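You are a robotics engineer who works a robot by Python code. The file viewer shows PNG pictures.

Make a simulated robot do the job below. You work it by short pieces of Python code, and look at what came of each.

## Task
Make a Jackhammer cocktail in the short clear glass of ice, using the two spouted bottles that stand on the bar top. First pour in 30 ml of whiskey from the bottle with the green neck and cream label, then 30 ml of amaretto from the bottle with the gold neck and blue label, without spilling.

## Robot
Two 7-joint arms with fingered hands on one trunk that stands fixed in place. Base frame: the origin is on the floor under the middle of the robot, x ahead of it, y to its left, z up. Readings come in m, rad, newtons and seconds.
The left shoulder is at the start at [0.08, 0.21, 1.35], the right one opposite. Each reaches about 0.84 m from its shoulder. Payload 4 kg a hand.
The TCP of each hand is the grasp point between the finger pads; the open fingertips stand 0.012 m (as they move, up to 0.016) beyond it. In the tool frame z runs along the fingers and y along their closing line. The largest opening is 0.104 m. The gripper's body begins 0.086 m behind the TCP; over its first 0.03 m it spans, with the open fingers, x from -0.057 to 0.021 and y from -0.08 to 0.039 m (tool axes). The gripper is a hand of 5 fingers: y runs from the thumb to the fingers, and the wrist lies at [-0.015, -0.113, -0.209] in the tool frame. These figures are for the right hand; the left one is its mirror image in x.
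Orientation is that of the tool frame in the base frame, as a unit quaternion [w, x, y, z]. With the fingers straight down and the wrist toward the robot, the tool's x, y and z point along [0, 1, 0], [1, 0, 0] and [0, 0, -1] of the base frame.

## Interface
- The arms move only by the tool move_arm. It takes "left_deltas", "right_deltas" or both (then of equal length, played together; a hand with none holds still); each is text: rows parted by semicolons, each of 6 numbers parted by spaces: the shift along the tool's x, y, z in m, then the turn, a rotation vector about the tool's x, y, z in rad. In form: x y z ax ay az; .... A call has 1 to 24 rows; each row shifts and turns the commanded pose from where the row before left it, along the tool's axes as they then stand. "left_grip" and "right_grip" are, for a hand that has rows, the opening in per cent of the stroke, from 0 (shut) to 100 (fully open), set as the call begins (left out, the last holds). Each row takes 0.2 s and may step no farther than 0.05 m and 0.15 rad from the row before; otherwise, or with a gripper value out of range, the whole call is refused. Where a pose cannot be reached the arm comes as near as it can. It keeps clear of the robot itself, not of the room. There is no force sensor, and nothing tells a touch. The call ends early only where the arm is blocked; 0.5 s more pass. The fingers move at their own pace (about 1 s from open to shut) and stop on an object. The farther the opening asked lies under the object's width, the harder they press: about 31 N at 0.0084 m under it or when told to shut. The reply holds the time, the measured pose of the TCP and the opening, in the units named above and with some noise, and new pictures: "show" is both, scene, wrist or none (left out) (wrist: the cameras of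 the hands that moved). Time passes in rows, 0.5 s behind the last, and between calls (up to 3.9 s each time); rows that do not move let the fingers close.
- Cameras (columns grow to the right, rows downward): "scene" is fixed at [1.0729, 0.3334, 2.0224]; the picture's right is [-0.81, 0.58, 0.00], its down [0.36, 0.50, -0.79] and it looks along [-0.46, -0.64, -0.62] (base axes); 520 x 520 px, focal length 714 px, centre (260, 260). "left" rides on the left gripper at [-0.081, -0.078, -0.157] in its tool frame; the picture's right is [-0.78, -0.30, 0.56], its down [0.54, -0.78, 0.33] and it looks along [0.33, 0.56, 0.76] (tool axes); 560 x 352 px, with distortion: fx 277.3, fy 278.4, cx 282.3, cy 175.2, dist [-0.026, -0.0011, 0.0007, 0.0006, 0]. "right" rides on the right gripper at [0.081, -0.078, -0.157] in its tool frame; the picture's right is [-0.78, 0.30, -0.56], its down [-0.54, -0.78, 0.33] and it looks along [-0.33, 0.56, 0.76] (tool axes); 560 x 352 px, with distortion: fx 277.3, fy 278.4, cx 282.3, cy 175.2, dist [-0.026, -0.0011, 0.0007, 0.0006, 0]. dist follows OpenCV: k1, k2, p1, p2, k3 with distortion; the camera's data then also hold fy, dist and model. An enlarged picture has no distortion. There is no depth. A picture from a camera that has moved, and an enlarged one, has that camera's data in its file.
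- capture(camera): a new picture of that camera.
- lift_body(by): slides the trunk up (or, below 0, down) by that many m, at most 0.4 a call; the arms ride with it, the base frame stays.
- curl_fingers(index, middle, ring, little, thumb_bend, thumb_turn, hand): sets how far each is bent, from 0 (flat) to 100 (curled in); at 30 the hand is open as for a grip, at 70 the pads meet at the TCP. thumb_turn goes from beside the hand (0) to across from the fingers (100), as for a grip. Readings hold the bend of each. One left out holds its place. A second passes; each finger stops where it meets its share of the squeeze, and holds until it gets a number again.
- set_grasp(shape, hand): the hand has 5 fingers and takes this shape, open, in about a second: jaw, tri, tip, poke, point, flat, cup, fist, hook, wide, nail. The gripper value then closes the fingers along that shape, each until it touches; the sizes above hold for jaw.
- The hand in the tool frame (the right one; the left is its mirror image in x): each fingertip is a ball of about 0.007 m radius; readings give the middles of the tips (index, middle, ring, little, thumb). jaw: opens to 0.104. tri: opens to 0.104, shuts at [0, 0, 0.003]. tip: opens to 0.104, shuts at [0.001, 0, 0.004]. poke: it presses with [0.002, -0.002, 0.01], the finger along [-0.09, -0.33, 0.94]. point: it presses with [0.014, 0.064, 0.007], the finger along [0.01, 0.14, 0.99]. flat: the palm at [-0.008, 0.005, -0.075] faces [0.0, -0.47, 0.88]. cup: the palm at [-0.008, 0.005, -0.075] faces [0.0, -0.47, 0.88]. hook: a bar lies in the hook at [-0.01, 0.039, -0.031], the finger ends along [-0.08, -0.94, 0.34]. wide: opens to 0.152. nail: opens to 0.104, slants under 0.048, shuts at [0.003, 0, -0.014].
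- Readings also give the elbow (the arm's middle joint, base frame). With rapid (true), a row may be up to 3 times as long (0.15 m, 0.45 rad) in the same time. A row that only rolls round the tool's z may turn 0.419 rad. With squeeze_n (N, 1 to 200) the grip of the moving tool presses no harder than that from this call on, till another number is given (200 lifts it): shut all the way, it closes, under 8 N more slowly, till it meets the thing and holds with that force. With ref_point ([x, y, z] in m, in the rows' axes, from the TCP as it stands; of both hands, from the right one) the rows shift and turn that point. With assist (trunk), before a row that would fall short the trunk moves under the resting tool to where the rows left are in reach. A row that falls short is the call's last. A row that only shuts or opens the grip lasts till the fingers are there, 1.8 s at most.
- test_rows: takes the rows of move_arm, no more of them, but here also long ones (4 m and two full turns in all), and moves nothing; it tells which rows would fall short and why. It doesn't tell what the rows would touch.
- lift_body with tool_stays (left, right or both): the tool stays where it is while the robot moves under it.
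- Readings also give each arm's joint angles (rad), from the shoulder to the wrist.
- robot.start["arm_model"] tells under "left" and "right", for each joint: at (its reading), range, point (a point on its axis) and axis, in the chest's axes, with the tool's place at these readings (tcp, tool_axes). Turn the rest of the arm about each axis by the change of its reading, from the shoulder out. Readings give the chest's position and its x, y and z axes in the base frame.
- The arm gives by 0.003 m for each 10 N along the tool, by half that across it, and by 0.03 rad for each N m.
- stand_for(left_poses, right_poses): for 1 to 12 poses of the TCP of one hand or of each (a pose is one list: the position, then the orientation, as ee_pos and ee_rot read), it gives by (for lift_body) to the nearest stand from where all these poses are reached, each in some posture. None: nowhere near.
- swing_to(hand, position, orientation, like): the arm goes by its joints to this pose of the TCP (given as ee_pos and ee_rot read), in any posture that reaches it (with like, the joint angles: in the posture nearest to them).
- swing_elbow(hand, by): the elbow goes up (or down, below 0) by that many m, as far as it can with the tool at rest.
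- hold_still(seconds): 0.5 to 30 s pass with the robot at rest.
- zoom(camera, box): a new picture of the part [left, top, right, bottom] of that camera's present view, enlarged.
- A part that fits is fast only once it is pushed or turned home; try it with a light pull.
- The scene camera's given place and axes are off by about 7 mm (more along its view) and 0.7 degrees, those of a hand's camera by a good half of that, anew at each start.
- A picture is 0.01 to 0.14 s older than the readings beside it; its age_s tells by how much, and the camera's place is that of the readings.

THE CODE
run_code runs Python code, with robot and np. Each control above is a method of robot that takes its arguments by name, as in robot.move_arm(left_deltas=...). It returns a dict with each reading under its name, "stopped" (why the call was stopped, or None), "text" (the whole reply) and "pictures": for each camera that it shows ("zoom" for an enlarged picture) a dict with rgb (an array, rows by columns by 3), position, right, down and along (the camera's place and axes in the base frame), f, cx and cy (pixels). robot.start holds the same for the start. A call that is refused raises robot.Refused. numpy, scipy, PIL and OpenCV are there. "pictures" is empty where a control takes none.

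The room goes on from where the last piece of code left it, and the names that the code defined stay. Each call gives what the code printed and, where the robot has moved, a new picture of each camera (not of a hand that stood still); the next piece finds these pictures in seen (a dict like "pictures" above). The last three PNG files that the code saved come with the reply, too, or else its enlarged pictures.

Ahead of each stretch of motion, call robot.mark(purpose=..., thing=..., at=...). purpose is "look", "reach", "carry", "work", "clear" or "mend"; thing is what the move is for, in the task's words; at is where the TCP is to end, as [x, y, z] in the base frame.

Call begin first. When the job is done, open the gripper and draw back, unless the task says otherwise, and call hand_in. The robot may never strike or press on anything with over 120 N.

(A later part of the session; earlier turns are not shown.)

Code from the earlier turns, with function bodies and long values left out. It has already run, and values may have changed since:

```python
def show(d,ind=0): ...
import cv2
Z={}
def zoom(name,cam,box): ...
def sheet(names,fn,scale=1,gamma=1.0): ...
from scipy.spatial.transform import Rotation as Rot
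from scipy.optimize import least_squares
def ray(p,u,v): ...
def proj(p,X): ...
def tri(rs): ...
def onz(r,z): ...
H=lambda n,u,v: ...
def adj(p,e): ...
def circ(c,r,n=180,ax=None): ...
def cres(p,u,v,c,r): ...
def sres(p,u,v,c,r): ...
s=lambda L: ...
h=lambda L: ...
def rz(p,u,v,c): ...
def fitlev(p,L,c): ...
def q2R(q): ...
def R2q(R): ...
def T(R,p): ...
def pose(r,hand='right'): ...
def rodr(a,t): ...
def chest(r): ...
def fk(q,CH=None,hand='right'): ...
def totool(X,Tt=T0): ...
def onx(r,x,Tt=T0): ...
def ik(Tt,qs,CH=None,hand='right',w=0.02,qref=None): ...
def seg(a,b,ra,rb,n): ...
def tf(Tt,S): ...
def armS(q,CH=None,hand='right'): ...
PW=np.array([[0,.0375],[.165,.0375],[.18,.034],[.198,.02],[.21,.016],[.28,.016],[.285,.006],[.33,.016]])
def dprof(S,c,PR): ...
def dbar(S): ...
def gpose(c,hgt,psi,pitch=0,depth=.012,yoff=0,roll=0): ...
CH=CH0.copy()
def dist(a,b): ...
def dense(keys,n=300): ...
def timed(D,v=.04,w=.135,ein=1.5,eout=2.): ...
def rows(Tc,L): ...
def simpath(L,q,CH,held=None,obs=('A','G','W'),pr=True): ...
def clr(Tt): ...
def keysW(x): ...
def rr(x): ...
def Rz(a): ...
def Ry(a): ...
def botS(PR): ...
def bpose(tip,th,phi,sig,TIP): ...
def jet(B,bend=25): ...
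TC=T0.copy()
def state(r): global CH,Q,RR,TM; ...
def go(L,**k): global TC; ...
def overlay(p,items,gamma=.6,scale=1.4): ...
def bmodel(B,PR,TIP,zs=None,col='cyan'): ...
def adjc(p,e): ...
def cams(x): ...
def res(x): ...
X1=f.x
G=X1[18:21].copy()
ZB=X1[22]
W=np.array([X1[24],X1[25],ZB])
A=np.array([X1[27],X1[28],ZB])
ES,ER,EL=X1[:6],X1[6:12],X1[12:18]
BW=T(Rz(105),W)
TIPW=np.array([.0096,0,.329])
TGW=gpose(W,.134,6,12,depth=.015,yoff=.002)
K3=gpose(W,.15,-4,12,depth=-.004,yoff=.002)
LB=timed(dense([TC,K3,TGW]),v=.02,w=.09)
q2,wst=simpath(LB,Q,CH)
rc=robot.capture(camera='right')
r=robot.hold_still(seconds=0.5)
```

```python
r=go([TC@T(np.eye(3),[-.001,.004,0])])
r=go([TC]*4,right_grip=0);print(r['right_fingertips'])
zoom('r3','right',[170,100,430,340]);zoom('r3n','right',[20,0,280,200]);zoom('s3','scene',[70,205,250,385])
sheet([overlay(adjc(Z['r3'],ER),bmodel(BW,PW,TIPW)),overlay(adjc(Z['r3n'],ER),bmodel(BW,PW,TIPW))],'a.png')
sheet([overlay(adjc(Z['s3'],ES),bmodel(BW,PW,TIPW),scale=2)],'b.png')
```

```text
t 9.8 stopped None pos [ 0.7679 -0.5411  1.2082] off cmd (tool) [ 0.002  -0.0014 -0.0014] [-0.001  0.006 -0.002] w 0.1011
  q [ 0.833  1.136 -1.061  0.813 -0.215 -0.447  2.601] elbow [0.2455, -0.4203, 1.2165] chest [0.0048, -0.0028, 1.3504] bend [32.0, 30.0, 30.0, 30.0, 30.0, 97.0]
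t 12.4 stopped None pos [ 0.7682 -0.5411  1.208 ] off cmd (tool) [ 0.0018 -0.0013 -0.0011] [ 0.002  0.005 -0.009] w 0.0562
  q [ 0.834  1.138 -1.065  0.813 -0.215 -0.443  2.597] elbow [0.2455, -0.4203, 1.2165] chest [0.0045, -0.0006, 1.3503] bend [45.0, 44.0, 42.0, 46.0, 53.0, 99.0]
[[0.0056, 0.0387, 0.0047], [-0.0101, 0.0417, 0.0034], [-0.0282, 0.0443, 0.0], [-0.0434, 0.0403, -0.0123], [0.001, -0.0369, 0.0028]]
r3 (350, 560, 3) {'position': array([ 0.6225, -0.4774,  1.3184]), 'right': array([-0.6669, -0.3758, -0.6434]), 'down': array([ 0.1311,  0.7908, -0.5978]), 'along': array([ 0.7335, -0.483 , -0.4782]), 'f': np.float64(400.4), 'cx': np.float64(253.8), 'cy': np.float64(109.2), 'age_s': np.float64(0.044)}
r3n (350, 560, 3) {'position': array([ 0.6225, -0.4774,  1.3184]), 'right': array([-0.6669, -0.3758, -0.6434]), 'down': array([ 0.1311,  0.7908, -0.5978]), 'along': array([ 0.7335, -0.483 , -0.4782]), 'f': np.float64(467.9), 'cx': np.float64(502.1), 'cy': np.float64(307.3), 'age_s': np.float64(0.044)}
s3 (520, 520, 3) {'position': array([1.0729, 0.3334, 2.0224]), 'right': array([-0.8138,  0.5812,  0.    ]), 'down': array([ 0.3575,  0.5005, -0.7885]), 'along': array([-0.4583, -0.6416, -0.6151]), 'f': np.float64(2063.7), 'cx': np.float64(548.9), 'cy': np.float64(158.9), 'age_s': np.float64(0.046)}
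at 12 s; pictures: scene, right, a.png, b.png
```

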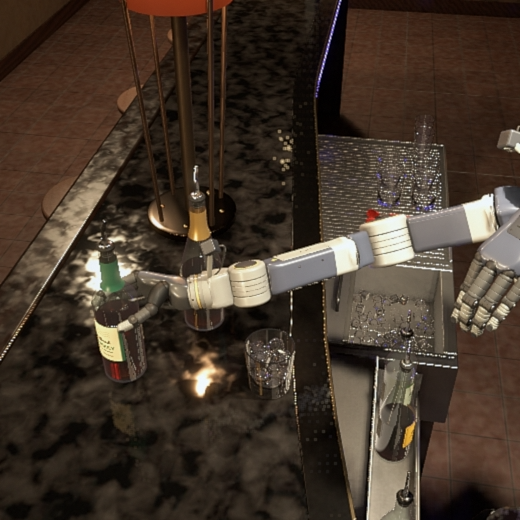

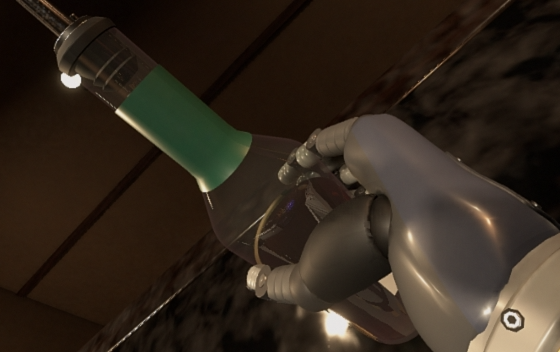

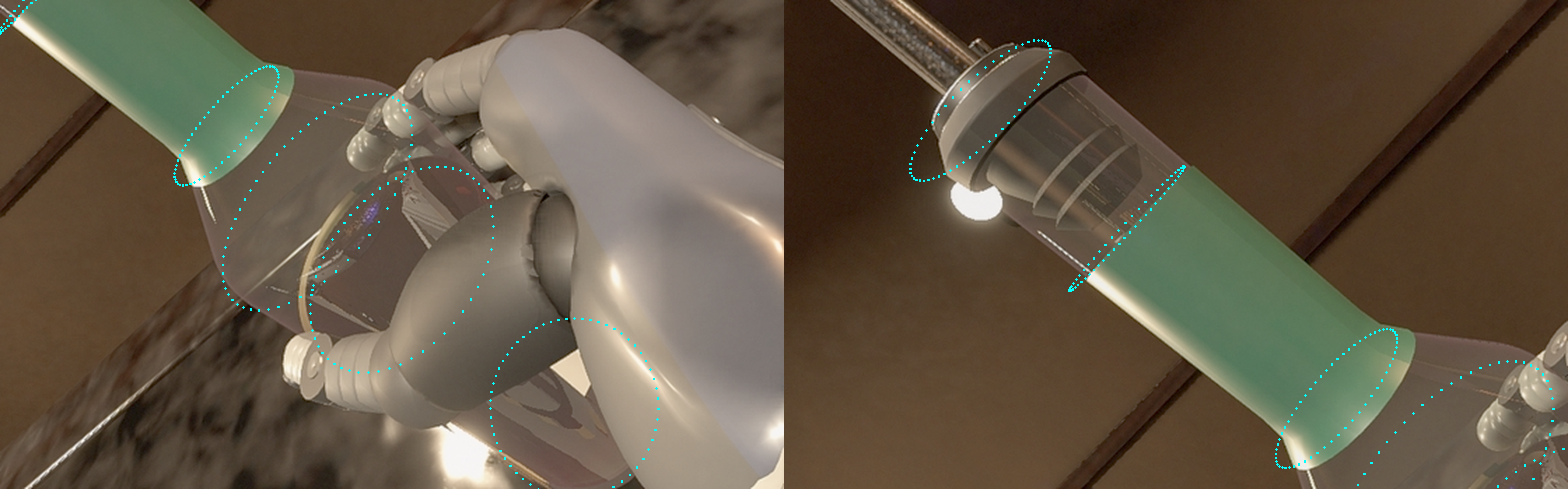

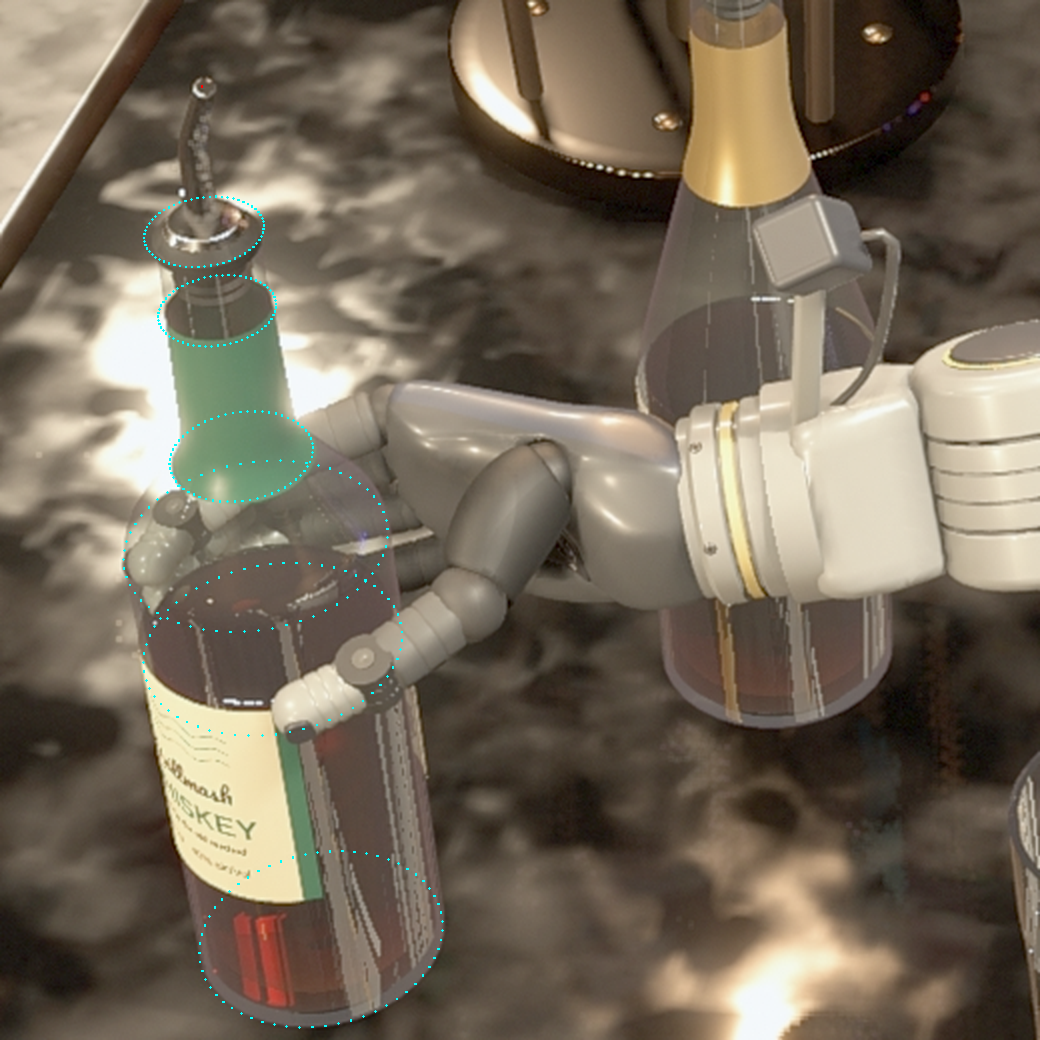

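```python
zoom('w1r','right',[240,160,390,254]);zoom('w1r2','right',[225,215,335,285]);zoom('w1s','scene',[78,288,166,376]);zoom('w1full','right',[0,0,560,352])
TGWc=TC.copy();TGWm=TM.copy()
BinT=np.linalg.inv(TM)@BW;BinT[:3,3]+=[0,.0015,-.002];heldW=tf(BinT,botS(PW));TinB=np.linalg.inv(BinT)
def bmid(p,th,phi,sig,hh=.13):
    R=Rz(phi)@Ry(th)@Rz(sig);return T(R,np.array(p)-R@[0,0,hh])
PHI=47;SIG=48
def pourW(th,dz,off=(-.014,-.010)): return bpose(G+[off[0],off[1],dz],th,PHI,SIG,TIPW)@TinB
def up(Tt,d): M=Tt.copy();M[:3,3]+=d;return M
kc=[TC,up(TC,[0,0,.05]),bmid([.70,-.485,1.325],0,PHI,55)@TinB,bmid([.57,-.435,1.345],6,PHI,52)@TinB,bmid([.465,-.455,1.30],35,PHI,SIG)@TinB,pourW(72,.085)]
LC=timed(dense(kc),v=.03,w=.12)
q3,wst=simpath(LC,Q,CH,heldW,obs=('A','G'));print(len(LC),wst)
LP=[pourW(th,dz) for th,dz in((78,.06),(85,.035),(92,.022),(99,.02),(106,.02))]
q4,wst=simpath(LP,q3,CH,heldW,obs=('A','G'));print(wst)
sheet(['w1r','w1r2'],'a.png',1.4,.6)
```

```text
w1r (350, 560, 3) {'position': array([ 0.6225, -0.4774,  1.3184]), 'right': array([-0.6669, -0.3758, -0.6434]), 'down': array([ 0.1311,  0.7908, -0.5978]), 'along': array([ 0.7335, -0.483 , -0.4782]), 'f': np.float64(1030.5), 'cx': np.float64(157.6), 'cy': np.float64(56.8), 'age_s': np.float64(0.044)}
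w1r2 (350, 560, 3) {'position': array([ 0.6225, -0.4774,  1.3184]), 'right': array([-0.6669, -0.3758, -0.6434]), 'down': array([ 0.1311,  0.7908, -0.5978]), 'along': array([ 0.7335, -0.483 , -0.4782]), 'f': np.float64(1382.8), 'cx': np.float64(291.7), 'cy': np.float64(-197.9), 'age_s': np.float64(0.044)}
w1s (520, 520, 3) {'position': array([1.0729, 0.3334, 2.0224]), 'right': array([-0.8138,  0.5812,  0.    ]), 'down': array([ 0.3575,  0.5005, -0.7885]), 'along': array([-0.4583, -0.6416, -0.6151]), 'f': np.float64(4221.1), 'cx': np.float64(1075.5), 'cy': np.float64(-165.5), 'age_s': np.float64(0.046)}
w1full (350, 560, 3) {'position': array([ 0.6225, -0.4774,  1.3184]), 'right': array([-0.6669, -0.3758, -0.6434]), 'down': array([ 0.1311,  0.7908, -0.5978]), 'along': array([ 0.7335, -0.483 , -0.4782]), 'f': np.float64(264.3), 'cx': np.float64(283.1), 'cy': np.float64(174.6), 'age_s': np.float64(0.044)}
0 [ 0.769 -0.542  1.216] err 0.000 0.00 hA 24 aA 43 hG 52 aG 29 bbar 0 [ 0.83  1.17 -1.08  0.79 -0.15 -0.44  2.57] [ 0.25 -0.42  1.22]
1 [ 0.769 -0.542  1.243] err 0.000 0.00 hA 31 aA 50 aG 52 bbar 28 [ 0.85  1.22 -1.1   0.82 -0.04 -0.48  2.5 ] [ 0.25 -0.43  1.24]
2 [ 0.766 -0.538  1.272] err 0.000 0.00 hA 42 bbar 57 [ 0.86  1.26 -1.1   0.88  0.03 -0.55  2.45] [ 0.25 -0.43  1.25]
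3 [ 0.754 -0.523  1.294] err 0.000 0.00 hA 48 [ 0.89  1.27 -1.1   1.    0.05 -0.66  2.43] [ 0.25 -0.44  1.25]
4 [ 0.739 -0.505  1.312] err 0.000 0.00 hA 52 [ 0.92  1.26 -1.1   1.14  0.05 -0.78  2.43] [ 0.24 -0.45  1.25]
5 [ 0.72  -0.486  1.325] err 0.000 0.00 hA 50 [ 0.95  1.25 -1.1   1.27  0.04 -0.89  2.44] [ 0.23 -0.45  1.25]
6 [ 0.696 -0.471  1.332] err 0.000 0.00 hA 47 [ 0.99  1.23 -1.1   1.41  0.03 -1.    2.44] [ 0.22 -0.45  1.24]
7 [ 0.669 -0.458  1.338] err 0.000 0.00 hA 45 [ 1.04  1.21 -1.11  1.54  0.03 -1.09  2.43] [ 0.21 -0.46  1.24]
8 [ 0.642 -0.447  1.341] err 0.000 0.00 hA 43 bG 50 [ 1.09  1.2  -1.12  1.67  0.03 -1.18  2.41] [ 0.19 -0.46  1.23]
9 [ 0.614 -0.438  1.344] err 0.000 0.00 hA 50 bA 59 bG 41 [ 1.14  1.19 -1.13  1.79  0.04 -1.27  2.39] [ 0.18 -0.47  1.23]
10 [ 0.585 -0.434  1.345] err 0.000 0.00 hA 53 bA 54 bG 42 [ 1.2   1.19 -1.15  1.89  0.05 -1.35  2.34] [ 0.17 -0.47  1.23]
11 [ 0.556 -0.436  1.341] err 0.000 0.00 hA 54 bA 53 bG 45 [ 1.27  1.2  -1.19  1.99  0.06 -1.41  2.28] [ 0.15 -0.48  1.23]
12 [ 0.528 -0.44   1.33 ] err 0.000 0.00 hA 59 bA 56 [ 1.35  1.2  -1.24  2.07  0.06 -1.45  2.21] [ 0.12 -0.48  1.24]
13 [ 0.505 -0.446  1.316] err 0.000 0.00  [ 1.43  1.21 -1.31  2.14  0.03 -1.47  2.15] [ 0.1  -0.49  1.24]
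14 [ 0.487 -0.453  1.303] err 0.000 0.00  [ 1.5   1.22 -1.39  2.18 -0.   -1.48  2.09] [ 0.08 -0.49  1.24]
15 [ 0.475 -0.459  1.289] err 0.000 0.00  [ 1.55  1.24 -1.46  2.2  -0.04 -1.48  2.04] [ 0.07 -0.49  1.25]
16 [ 0.464 -0.467  1.274] err 0.000 0.00  [ 1.6   1.26 -1.55  2.21 -0.08 -1.46  2.  ] [ 0.05 -0.49  1.26]
17 [ 0.454 -0.478  1.256] err 0.000 0.00  [ 1.66  1.28 -1.64  2.21 -0.14 -1.43  1.96] [ 0.04 -0.49  1.27]
18 [ 0.446 -0.491  1.236] err 0.000 0.00  [ 1.71  1.3  -1.74  2.19 -0.21 -1.39  1.94] [ 0.02 -0.49  1.27]
19 [ 0.44  -0.505  1.214] err 0.000 0.00 bbar 59 [ 1.73  1.32 -1.84  2.16 -0.28 -1.35  1.92] [ 0.02 -0.49  1.28]
20 [ 0.439 -0.516  1.197] err 0.000 0.00 bbar 52 [ 1.74  1.32 -1.9   2.11 -0.34 -1.33  1.91] [ 0.01 -0.49  1.28]
21 [ 0.438 -0.52   1.192] err 0.000 0.00 bbar 49 [ 1.74  1.33 -1.92  2.1  -0.36 -1.32  1.9 ] [ 0.01 -0.49  1.28]
22 {'hA': np.float64(0.025), 'aA': np.float64(0.044), 'bA': np.float64(0.053), 'hG': np.float64(0.053), 'aG': np.float64(0.029), 'bG': np.float64(0.042), 'bar': np.float64(0.062), 'bbar': np.float64(0.001)}
0 [ 0.434 -0.524  1.186] err 0.000 0.00 bG 46 bar 55 bbar 56 [ 1.72  1.35 -1.96  2.09 -0.38 -1.34  1.85] [ 0.02 -0.5   1.29]
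1 [ 0.432 -0.527  1.185] err 0.000 0.00 bG 31 bar 53 [ 1.7   1.38 -1.99  2.08 -0.39 -1.37  1.78] [ 0.03 -0.5   1.3 ]
2 [ 0.431 -0.528  1.196] err 0.000 0.00 bG 20 [ 1.67  1.44 -1.99  2.09 -0.36 -1.41  1.69] [ 0.04 -0.5   1.32]
3 [ 0.432 -0.526  1.218] err 0.000 0.00 bG 20 [ 1.63  1.51 -1.96  2.11 -0.29 -1.45  1.58] [ 0.05 -0.51  1.34]
4 [ 0.435 -0.523  1.242] err 0.000 0.00 bG 22 [ 1.58  1.59 -1.92  2.13 -0.22 -1.49  1.47] [ 0.06 -0.51  1.36]
{'hA': np.float64(0.064), 'aA': np.float64(0.285), 'bA': np.float64(0.069), 'hG': np.float64(0.114), 'aG': np.float64(0.208), 'bG': np.float64(0.021), 'bar': np.float64(0.054), 'bbar': np.float64(0.057)}
at 12 s; pictures: a.png
```

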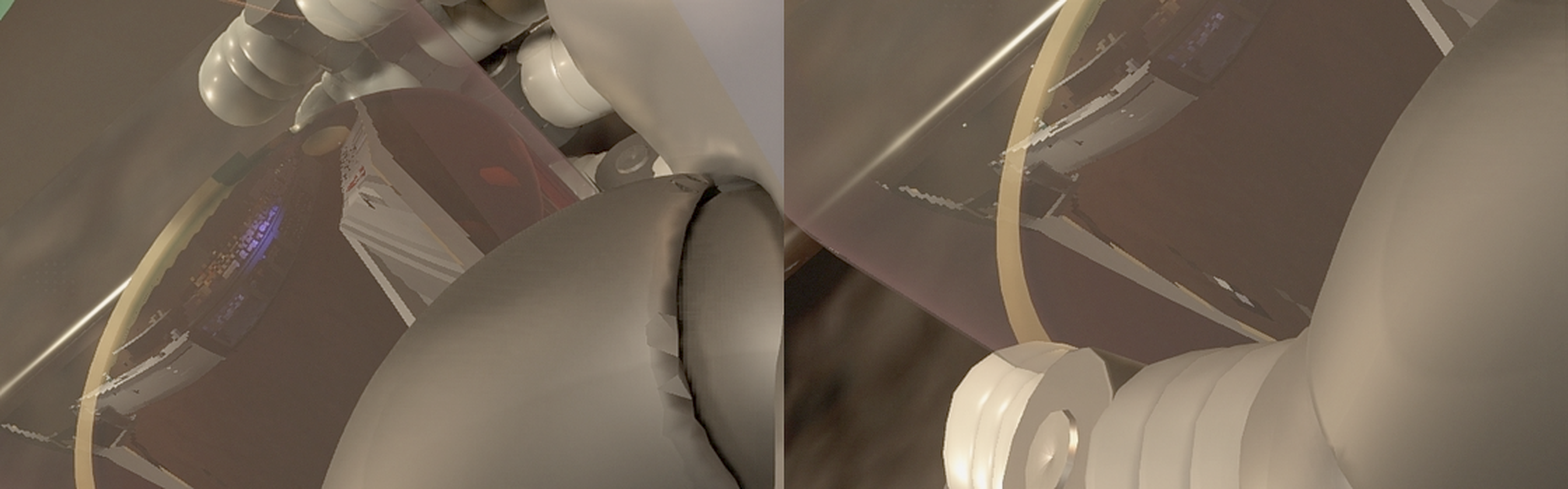

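```python
robot.mark(purpose='carry',thing='whiskey bottle to the glass',at=[float(v) for v in kc[-1][:3,3]])
L1=timed(dense([TC,up(TC,[0,0,.035]),LC[3]]),v=.025,w=.1)
r=go(L1);print(r['right_fingertips'])
def look(BinT,PR,TIP,sbox,tag,lbox=None):
    B=TM@BinT
    zoom(tag+'r','right',[0,0,560,352]);zoom(tag+'s','scene',sbox)
    sheet([overlay(adjc(Z[tag+'r'],ER),bmodel(B,PR,TIP),scale=2)],'a.png')
    ims=[overlay(adjc(Z[tag+'s'],ES),bmodel(B,PR,TIP)+[(circ(G,.0427),'yellow')],scale=2)]
    if lbox: zoom(tag+'l','left',lbox);ims.append(overlay(adjc(Z[tag+'l'],EL),bmodel(B,PR,TIP)+[(circ(G,.0427),'yellow')],scale=1.6))
    sheet(ims,'b.png')
look(BinT,PW,TIPW,[50,170,270,390],'w2')
```

```text
t 14.7 stopped None pos [ 0.7531 -0.5191  1.2955] off cmd (tool) [ 0.0009 -0.0041 -0.0012] [ 0.004  0.002 -0.001] w 0.0544
  q [ 0.906  1.26  -1.096  1.051  0.047 -0.686  2.428] elbow [0.24, -0.4448, 1.2498] chest [0.006, -0.0026, 1.3501] bend [46.0, 45.0, 43.0, 46.0, 57.0, 100.0]
[[0.0054, 0.038, 0.0039], [-0.0118, 0.0407, 0.005], [-0.0278, 0.0417, -0.0001], [-0.0428, 0.041, -0.0117], [-0.0014, -0.0368, 0.0026]]
w2r (350, 560, 3) {'position': array([ 0.609 , -0.4555,  1.4083]), 'right': array([-0.672 , -0.3613, -0.6464]), 'down': array([ 0.1448,  0.7919, -0.5932]), 'along': array([ 0.7262, -0.4923, -0.4798]), 'f': np.float64(264.3), 'cx': np.float64(283.1), 'cy': np.float64(174.6), 'age_s': np.float64(0.037)}
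w2s (520, 520, 3) {'position': array([1.0729, 0.3334, 2.0224]), 'right': array([-0.8138,  0.5812,  0.    ]), 'down': array([ 0.3575,  0.5005, -0.7885]), 'along': array([-0.4583, -0.6416, -0.6151]), 'f': np.float64(1688.4), 'cx': np.float64(496.4), 'cy': np.float64(212.7), 'age_s': np.float64(0.072)}
at 15 s; pictures: scene, right, a.png, b.png
```

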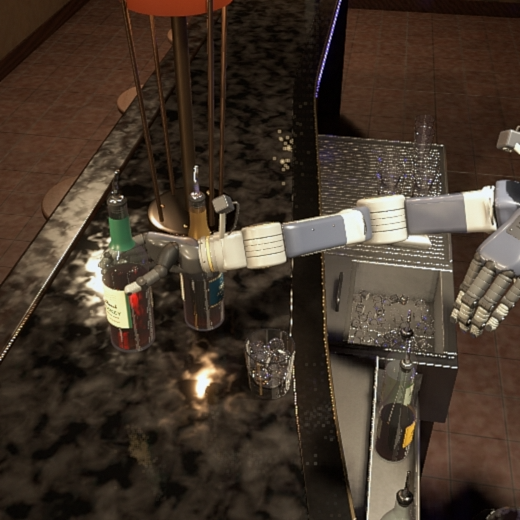

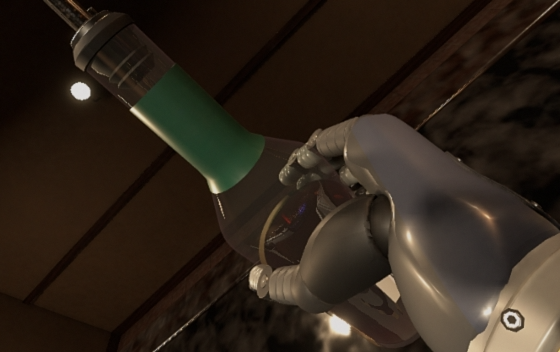

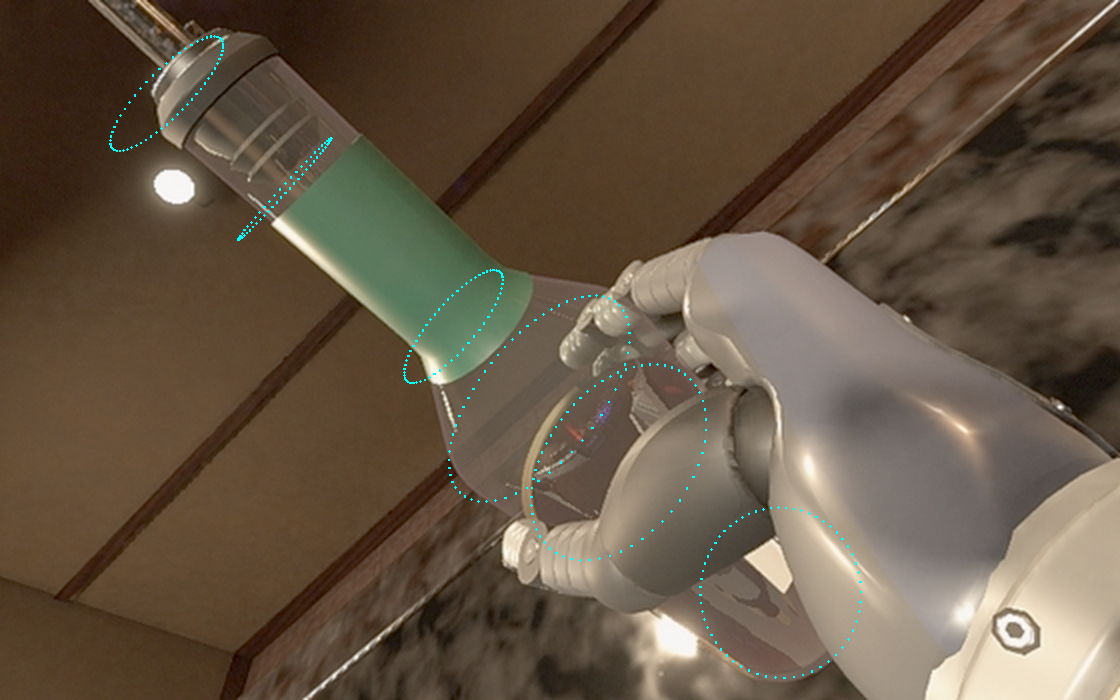

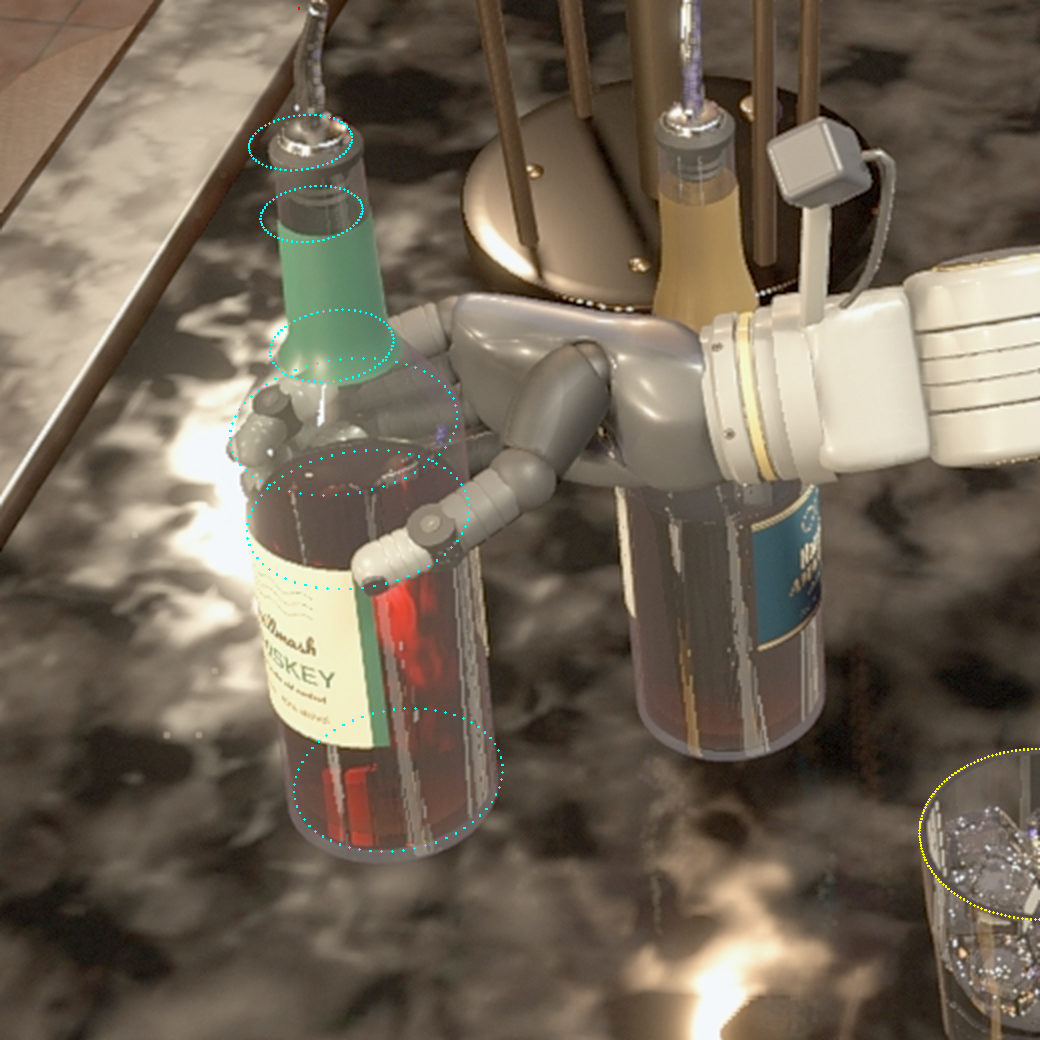

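```python
kc2=[TC,bmid([.70,-.485,1.328],0,PHI,55)@TinB,bmid([.57,-.435,1.348],6,PHI,52)@TinB,bmid([.465,-.455,1.305],35,PHI,SIG)@TinB,pourW(70,.095)]
LC=timed(dense(kc2),v=.028,w=.11,eout=3)
q3,wst=simpath(LC,Q,CH,heldW,obs=('A','G'),pr=False);print(len(LC),wst)
print(robot.test_rows(right_deltas=rows(TC,LC))['text'])
r=go(LC);print(r['right_fingertips'])
look(BinT,PW,TIPW,[190,190,410,410],'w3',[400,0,560,130])
```

```text
21 {'hA': np.float64(0.043), 'aA': np.float64(0.088), 'bA': np.float64(0.053), 'hG': np.float64(0.098), 'aG': np.float64(0.101), 'bG': np.float64(0.044), 'bar': np.float64(0.066), 'bbar': np.float64(0.05)}
every row is in reach
right fingertips at the last pose, as now bent (base frame): [[0.456, -0.539, 1.223], [0.444, -0.551, 1.221], [0.43, -0.56, 1.221], [0.411, -0.562, 1.225], [0.43, -0.496, 1.167]]
t 19.9 stopped None pos [ 0.4403 -0.5165  1.1963] off cmd (tool) [ 0.0012  0.0002 -0.0013] [0.003 0.002 0.   ] w 0.0543
  q [ 1.737  1.318 -1.89   2.126 -0.333 -1.335  1.894] elbow [0.0141, -0.4951, 1.2805] chest [0.0042, -0.0029, 1.3486] bend [47.0, 45.0, 44.0, 48.0, 55.0, 100.0]
[[0.0054, 0.038, 0.0039], [-0.0115, 0.0393, 0.0041], [-0.0274, 0.0414, 0.0017], [-0.0436, 0.0384, -0.0121], [0.0012, -0.0367, 0.0029]]
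w3r (350, 560, 3) {'position': array([ 0.3895, -0.3413,  1.2607]), 'right': array([-0.8291, -0.3726,  0.4168]), 'down': array([-0.4468, -0.0063, -0.8946]), 'along': array([ 0.336 , -0.9279, -0.1613]), 'f': np.float64(264.3), 'cx': np.float64(283.1), 'cy': np.float64(174.6), 'age_s': np.float64(0.024)}
w3s (520, 520, 3) {'position': array([1.0729, 0.3334, 2.0224]), 'right': array([-0.8138,  0.5812,  0.    ]), 'down': array([ 0.3575,  0.5005, -0.7885]), 'along': array([-0.4583, -0.6416, -0.6151]), 'f': np.float64(1688.4), 'cx': np.float64(165.5), 'cy': np.float64(165.5), 'age_s': np.float64(0.092)}
w3l (350, 560, 3) {'position': array([ 0.3459, -0.1524,  1.5603]), 'right': array([-0.296 , -0.7763, -0.5566]), 'down': array([-0.7794,  0.5332, -0.3291]), 'along': array([ 0.5522,  0.3364, -0.7628]), 'f': np.float64(708.0), 'cx': np.float64(-200.2), 'cy': np.float64(465.6), 'age_s': np.float64(0.039)}
at 20 s; pictures: scene, right, a.png, b.png
```

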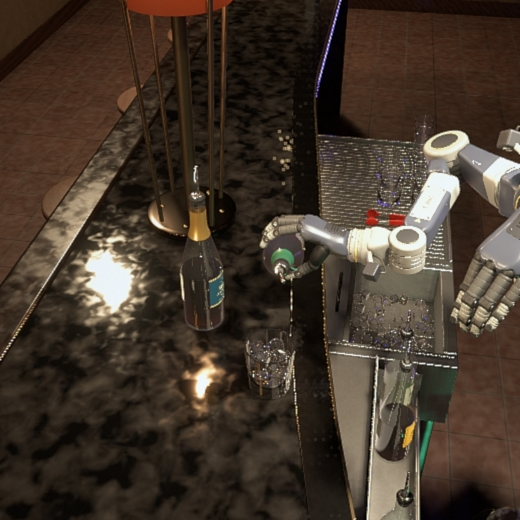

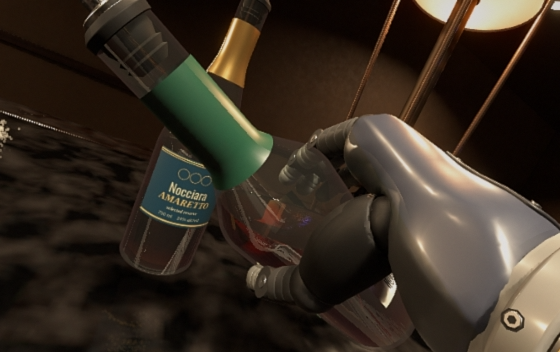

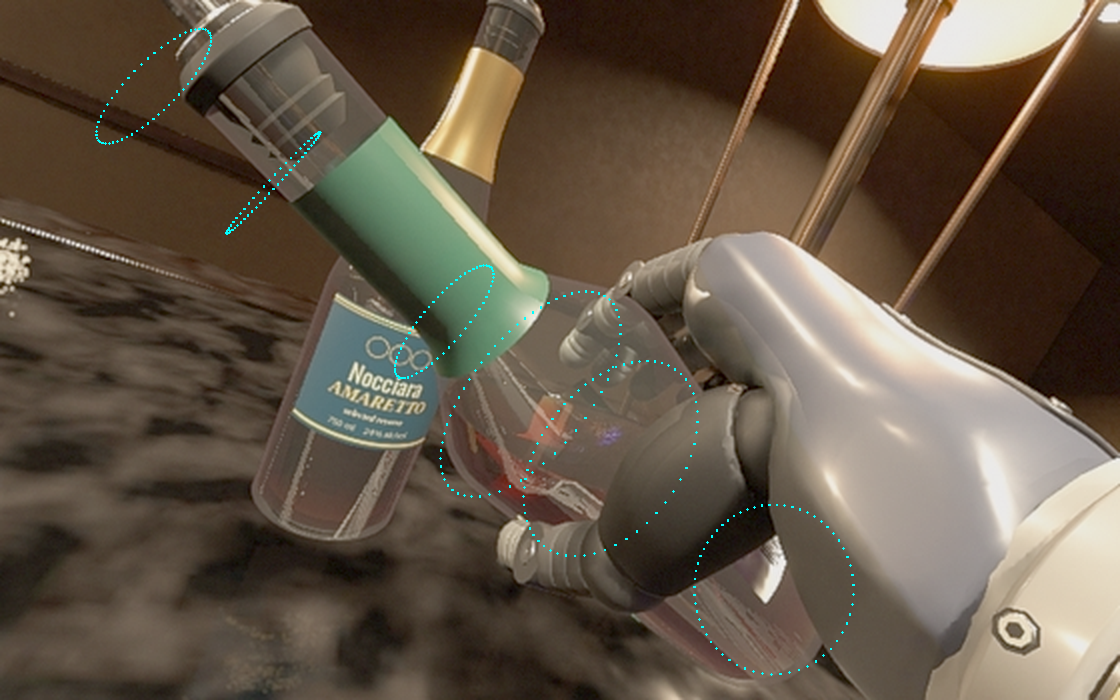

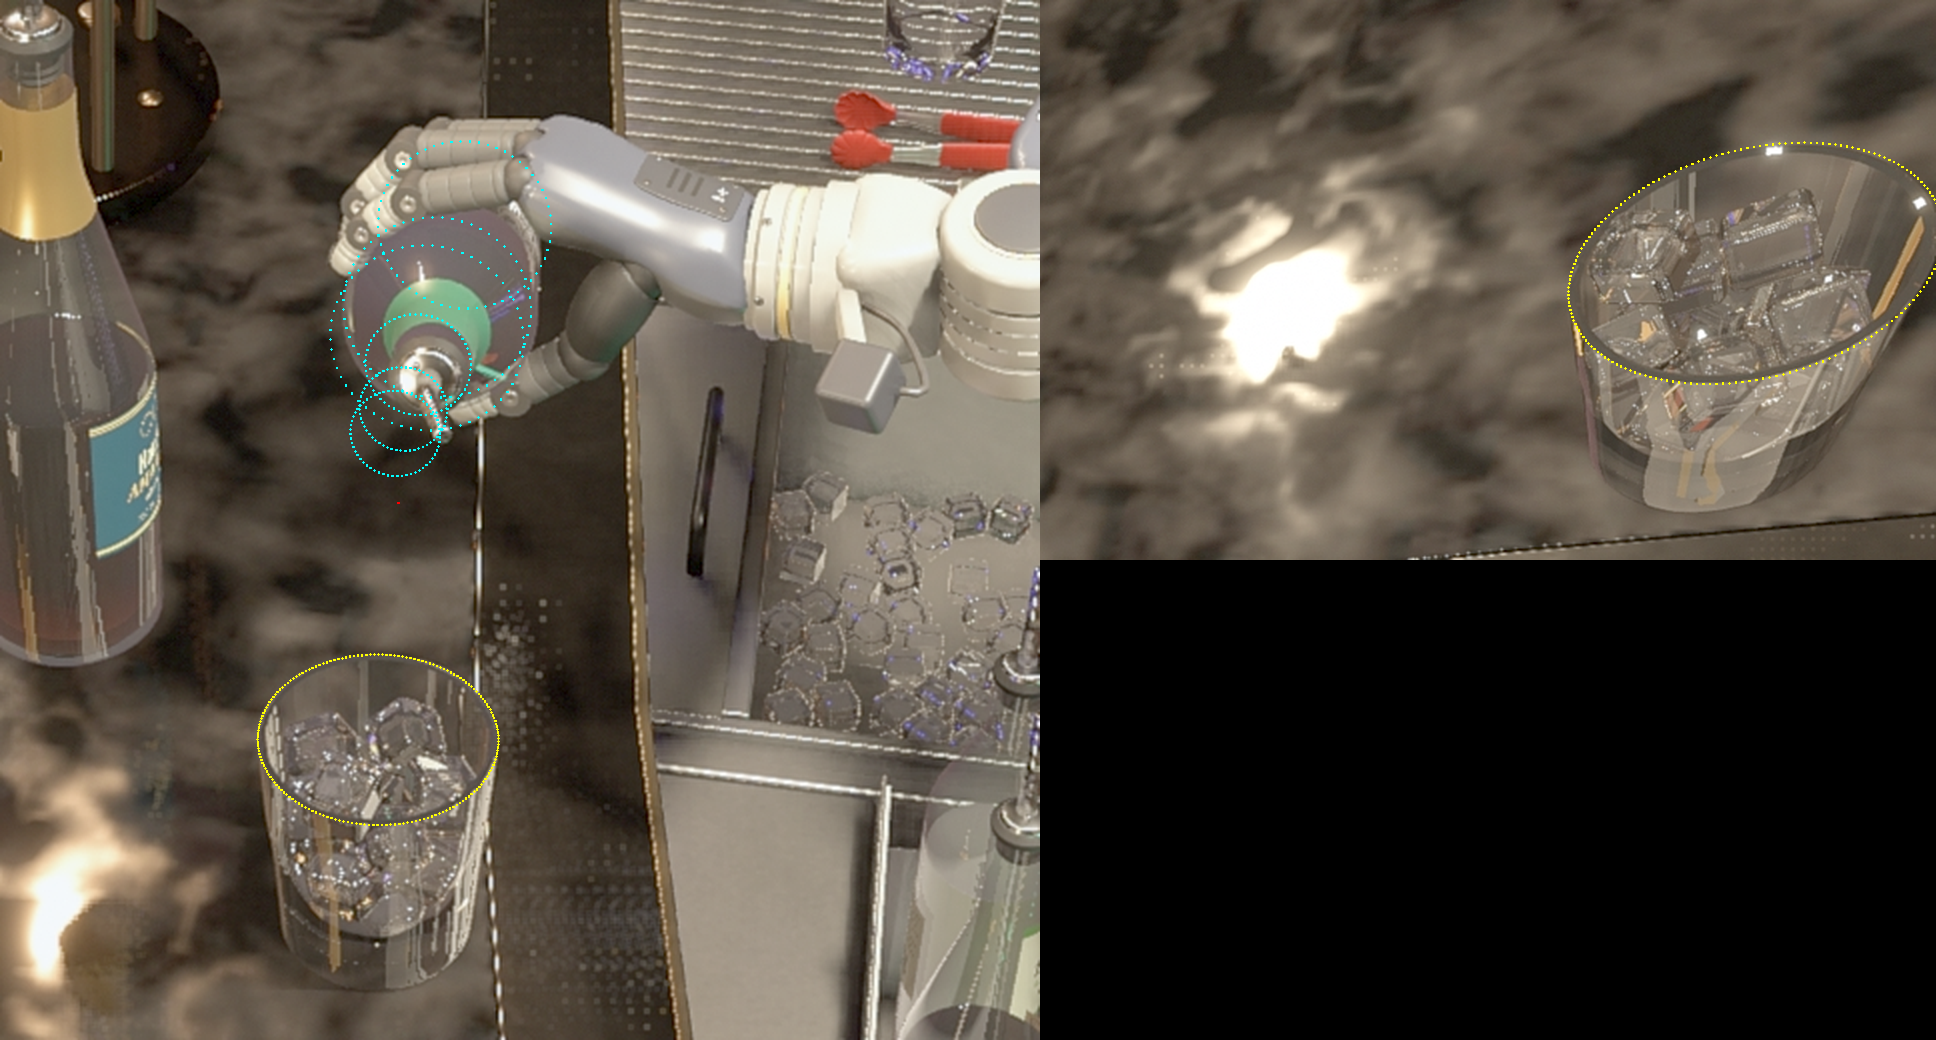

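```python
def sdf2(rho,z,prof):
    poly=np.r_[[[-.05,prof[0,0]]],prof[:,::-1],[[-.05,prof[-1,0]]]]
    p=np.stack([rho,z],-1)[...,None,:];a=poly[:-1];b=poly[1:];ab=b-a
    t=np.clip(((p-a)*ab).sum(-1)/(ab*ab).sum(-1),0,1);d=np.linalg.norm(p-a-t[...,None]*ab,axis=-1).min(-1)
    ins=(z>prof[0,0])&(z<prof[-1,0])&(rho<np.interp(z,prof[:,0],prof[:,1]))
    return np.where(ins,-d,d)
def silres(rays,B,prof):
    o,d=rays;Bi=np.linalg.inv(B);o=Bi[:3,:3]@o+Bi[:3,3];d=d@Bi[:3,:3].T
    c=np.array([0,0,prof[:,0].mean()]);hl=(prof[-1,0]-prof[0,0])/2+prof[:,1].max()+.01
    t0=d@(c-o);t=t0[:,None]+np.linspace(-hl,hl,40)[None]
    for it in range(3):
        X=o+t[...,None]*d[:,None,:];sd=sdf2(np.hypot(X[...,0],X[...,1]),X[...,2],prof);i=sd.argmin(1);tb=t[np.arange(len(t)),i];st=(t[:,1]-t[:,0])
        t=tb[:,None]+st[:,None]*np.linspace(-1,1,9)[None]
    return sd.min(1)
def rays(p,UV):
    R=[ray(p,u,v) for u,v in UV];return R[0][0],np.array([x[1] for x in R])
def gcont(p,n=70,kind='g'):
    a=cv2.GaussianBlur(p['rgb'],(0,0),.7).astype(float)
    if kind=='g': m=(a[...,1]>a[...,0]*1.05+1)&(a[...,1]>a[...,2]*1.05)
    else: m=(a[...,0]>a[...,2]*1.9)&(a[...,1]>a[...,2]*1.4)&(a[...,0]>60)
    m=cv2.morphologyEx(m.astype(np.uint8),cv2.MORPH_OPEN,np.ones((3,3)))
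    cs,_=cv2.findContours(m,cv2.RETR_EXTERNAL,cv2.CHAIN_APPROX_NONE);c=max(cs,key=cv2.contourArea)[:,0,:]+.5
    return c[np.linspace(0,len(c)-1,n).astype(int)]
zoom('w3n','right',[60,0,300,200]);zoom('w3t','scene',[240,210,330,300]);zoom('w3b','right',[200,120,440,352])
cal=[(adjc(Z[n],ER),gcont(Z[n])) for n in('r2w','rw_top')]+[(adjc(Z['r3n'],ER),gcont(Z['r3n']))]
RS=[rays(p,c) for p,c in cal]
def gp(x): return np.array([[x[0],x[1]],[x[0]+.004,x[2]],[x[0]+.01,x[3]],[x[0]+.02,x[4]],[x[5],x[6]]])
def dB(x): return T(Rot.from_rotvec([x[3],x[4],0]).as_matrix(),x[:3])
f=least_squares(lambda x:np.r_[np.concatenate([silres(RS[i],BW@T(np.eye(3),x[7+3*i:10+3*i]),gp(x)) for i in range(3)])/.0003,x[7:]/.002],np.r_[.1965,.021,.018,.016,.015,.2495,.0145,np.zeros(9)],loss='cauchy',x_scale=.001,diff_step=None,max_nfev=30)
GP=gp(f.x);print(GP,f.x[7:].reshape(3,3),np.median(abs(f.fun)))
ims=[]
for n in('w3n','r3n'):
    a=(255*(Z[n]['rgb']/255.)**.6).astype(np.uint8).copy()
    for u,v in gcont(Z[n]): cv2.circle(a,(int(u),int(v)),1,(255,0,255),-1)
    ims.append(a)
sheet(ims,'a.png',1.4);sheet(['w3t','w3b'],'b.png',1.5,.6)
```

```text
w3n (350, 560, 3) {'position': array([ 0.3895, -0.3413,  1.2607]), 'right': array([-0.8291, -0.3726,  0.4168]), 'down': array([-0.4468, -0.0063, -0.8946]), 'along': array([ 0.336 , -0.9279, -0.1613]), 'f': np.float64(472.1), 'cx': np.float64(460.4), 'cy': np.float64(307.3), 'age_s': np.float64(0.024)}
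w3t (520, 520, 3) {'position': array([1.0729, 0.3334, 2.0224]), 'right': array([-0.8138,  0.5812,  0.    ]), 'down': array([ 0.3575,  0.5005, -0.7885]), 'along': array([-0.4583, -0.6416, -0.6151]), 'f': np.float64(4127.3), 'cx': np.float64(115.6), 'cy': np.float64(288.9), 'age_s': np.float64(0.092)}
w3b (350, 560, 3) {'position': array([ 0.3895, -0.3413,  1.2607]), 'right': array([-0.8291, -0.3726,  0.4168]), 'down': array([-0.4468, -0.0063, -0.8946]), 'along': array([ 0.336 , -0.9279, -0.1613]), 'f': np.float64(413.3), 'cx': np.float64(222.4), 'cy': np.float64(82.7), 'age_s': np.float64(0.024)}
[[ 0.1969  0.024 ]
 [ 0.2009 -0.4001]
 [ 0.2069  0.016 ]
 [ 0.2169  0.0156]
 [ 0.251   0.0144]] [[ 0.0011  0.0007  0.0012]
 [-0.0008 -0.0001  0.0001]
 [-0.0023  0.0011 -0.0021]] 0.23176989735880968
at 20 s; pictures: a.png, b.png
```

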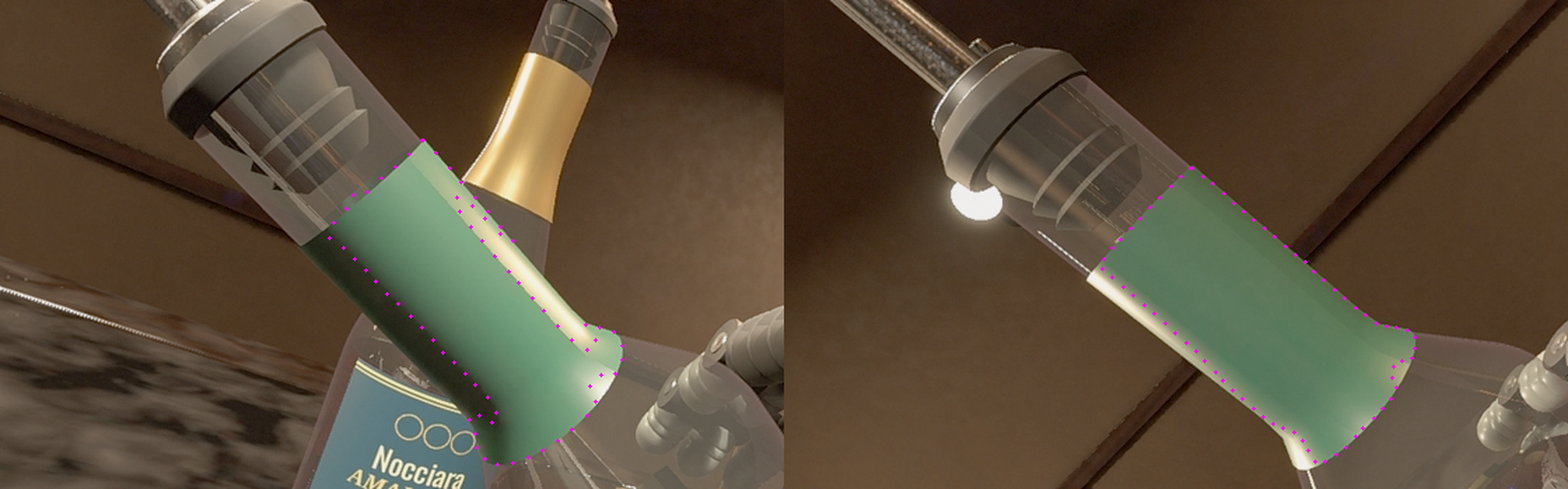

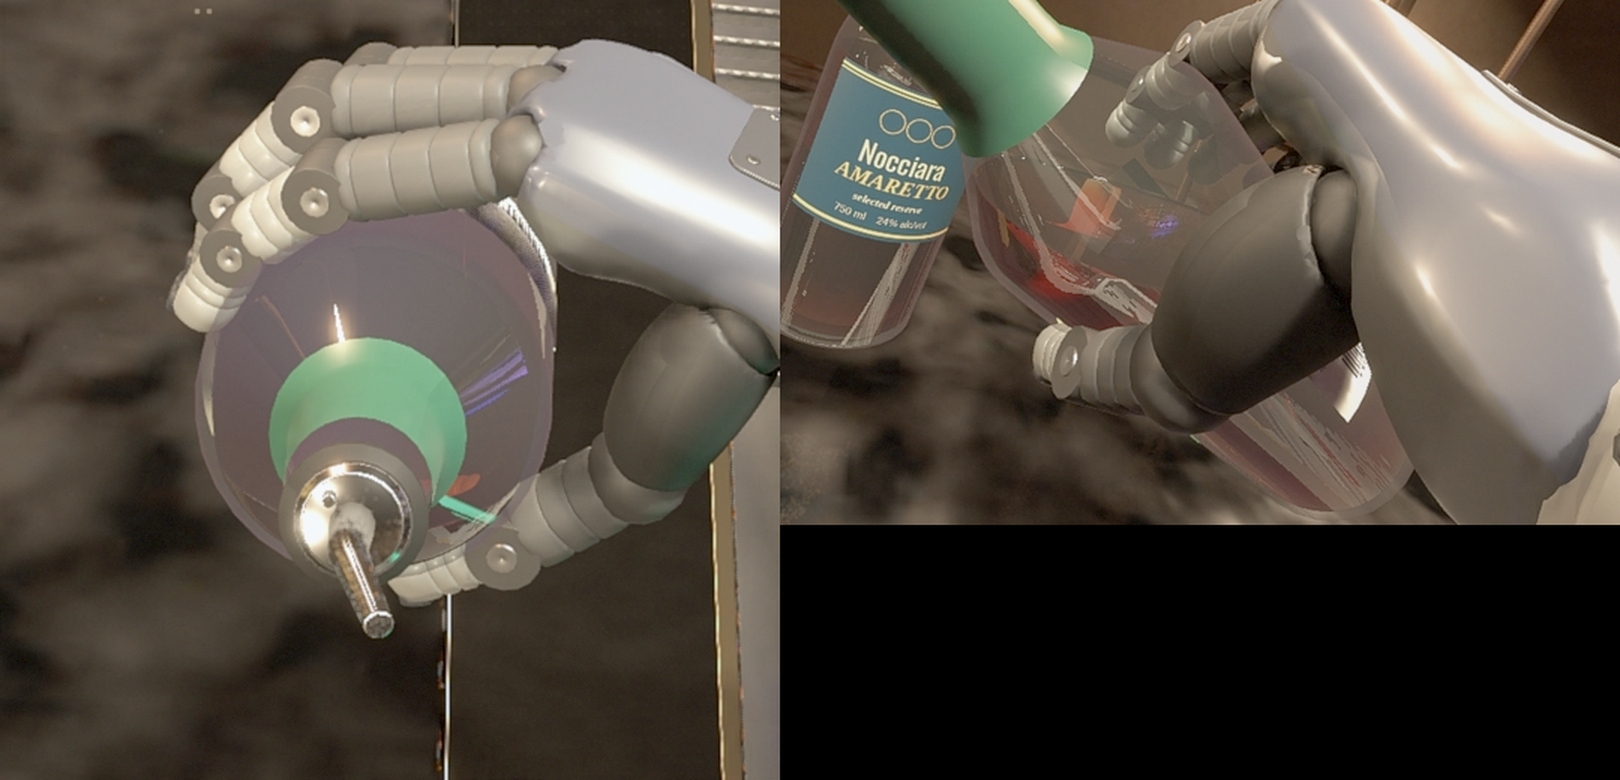

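```python
def uv(L,sc,off=0): return [((u-off)/sc,v/sc) for u,v in L]
calp=[('r3n',uv([(1192,166),(1087,279),(1140,224),(1250,213),(1310,264),(1378,323),(1416,337),(1400,392),(1360,440),(1305,470),(1150,327),(1220,382),(1280,430),(1400,327),(1291,455)],1.4,784)),
('r2w',uv([(478,238),(560,292),(600,308),(636,350),(610,420),(555,451),(520,415),(480,388),(410,340)],1.4)),
('sw_top',uv([(313,430),(330,560),(336,620),(322,660),(410,712),(539,630),(512,590),(497,530),(474,410),(350,695),(500,685)],1.5))]
RS=[rays(adjc(Z[n],ER if n[0]=='r' else ES),c) for n,c in calp]
def gp(x): return np.array([[x[0],x[1]],[x[0]+x[2],x[3]],[x[4],x[5]]])
xi=np.r_[.1965,.021,.008,.0165,.25,.0146]
f=least_squares(lambda x:np.r_[np.concatenate([silres(RS[i],BW@T(np.eye(3),x[6+3*i:9+3*i]),gp(x)) for i in range(3)])/.0003,x[6:]/.0015,(x[:6]-xi)/.004],np.r_[xi,np.zeros(9)],loss='soft_l1',x_scale=.001,max_nfev=40)
GP=gp(f.x);print(GP,f.x[6:].reshape(3,3),np.round(f.fun,1))
BODYW=np.array([[0,.035],[.004,.0378],[.162,.0378],[.178,.0345],[.197,.0205]])
def fitpose(B0,sil,pp,spin=0.15):
    RS=[(rays(adjc(Z[n],{'r':ER,'s':ES,'l':EL}[c]),L),prof,sd) for n,c,L,prof,sd in sil]
    def mk(x): return B0@T(np.eye(3),[0,0,.15])@T(Rot.from_rotvec(x[3:]).as_matrix(),x[:3])@T(np.eye(3),[0,0,-.15])
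    def r(x):
        B=mk(x);o=[silres(R_,B,prof)/sd for R_,prof,sd in RS]
        for n,c,(u,v),P,sd in pp:
            oo,d=ray(adjc(Z[n],{'r':ER,'s':ES,'l':EL}[c]),u,v);o.append(np.cross(B[:3,:3]@P+B[:3,3]-oo,d)/sd)
        return np.r_[np.concatenate(o),x[:3]/.02,x[3:5]/.3,x[5]/spin]
    f=least_squares(r,np.zeros(6),loss='soft_l1',x_scale=[.001]*3+[.01]*3,max_nfev=60);print('fit',f.x,'rms',np.sqrt(np.mean(f.fun**2)).round(2),'max',abs(f.fun).max().round(1));return mk(f.x)
def desc(B,TIP):
    z=B[:3,2];th=np.degrees(np.arccos(z[2]));ph=np.degrees(np.arctan2(z[1],z[0]));M=(Rz(ph)@Ry(th)).T@B[:3,:3]
    print('tilt %.1f heading %.1f spin %.1f'%(th,ph,np.degrees(np.arctan2(M[1,0],M[0,0]))),'tip-G',B[:3,:3]@TIP+B[:3,3]-G)
Bn=fitpose(TM@BinT,[('w3n','r',uv([(423,139),(301,245),(362,194),(470,193),(530,262),(585,324),(622,345),(600,405),(550,447),(495,465),(360,310),(420,372),(465,420)],1.4),GP,.0005),
 ('w3b','r',uv([(975,215),(1030,300),(1235,125),(1275,180),(1330,512),(1250,485)],1.5,780),BODYW,.001),
 ('w3t','s',uv([(195,400),(553,400),(250,535),(520,490)],1.5),BODYW,.001),('w3t','s',uv([(270,425),(466,425),(367,338)],1.5),GP,.001)],
 [('w3t','s',(377/1.5,624/1.5),TIPW,.001),('w3t','s',(352/1.5,520/1.5),np.array([0,0,.282]),.0015),('w3t','s',(329/1.5,498/1.5),np.array([-.0078,0,.2865]),.0015)])
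desc(Bn,TIPW);desc(TM@BinT,TIPW);BinT0=BinT.copy();BinT=np.linalg.inv(TM)@Bn;print(BinT0,BinT,sep='\n')
sheet([overlay(adjc(Z['w3t'],ES),bmodel(Bn,PW,TIPW)),overlay(adjc(Z['w3r'],ER),bmodel(Bn,PW,TIPW))],'a.png')
```

```text
[[0.1963 0.0203]
 [0.2034 0.0159]
 [0.2498 0.0145]] [[ 0.0002  0.0042 -0.0011]
 [-0.0003  0.      0.0003]
 [-0.0006  0.0002  0.0006]] [ 0.3  1.3 -1.5 -0.1  0.3  0.  -1.   0.3  0.4 -0.4 -0.3 -0.4 -0.   0.3  0.7 -1.4 -0.   1.4  0.   0.4 -0.3 -0.1  0.1 -0.   0.2  0.5 -0.7  0.   0.   0.  -0.3
 -0.1  0.3 -0.5 -0.9  0.2  2.8 -0.7 -0.2  0.   0.2 -0.4  0.1  0.4 -0.1 -0.2 -0.2 -0.1 -0.  -0. ]
fit [-0.0002  0.0044 -0.0063 -0.1262 -0.0345 -0.1211] rms 1.06 max 3.0
tilt 63.5 heading 51.2 spin 39.6 tip-G [-0.034  -0.0103  0.1154]
tilt 69.9 heading 47.0 spin 48.2 tip-G [-0.0139 -0.0087  0.0965]
[[-0.0225 -0.2024  0.979  -0.132 ]
 [-0.9883  0.1521  0.0087 -0.0004]
 [-0.1507 -0.9674 -0.2035  0.0113]
 [ 0.      0.      0.      1.    ]]
[[ 0.0427 -0.3229  0.9455 -0.134 ]
 [-0.9981  0.0275  0.0545 -0.0064]
 [-0.0436 -0.946  -0.3211  0.0261]
 [ 0.      0.      0.      1.    ]]
at 20 s; pictures: a.png
```

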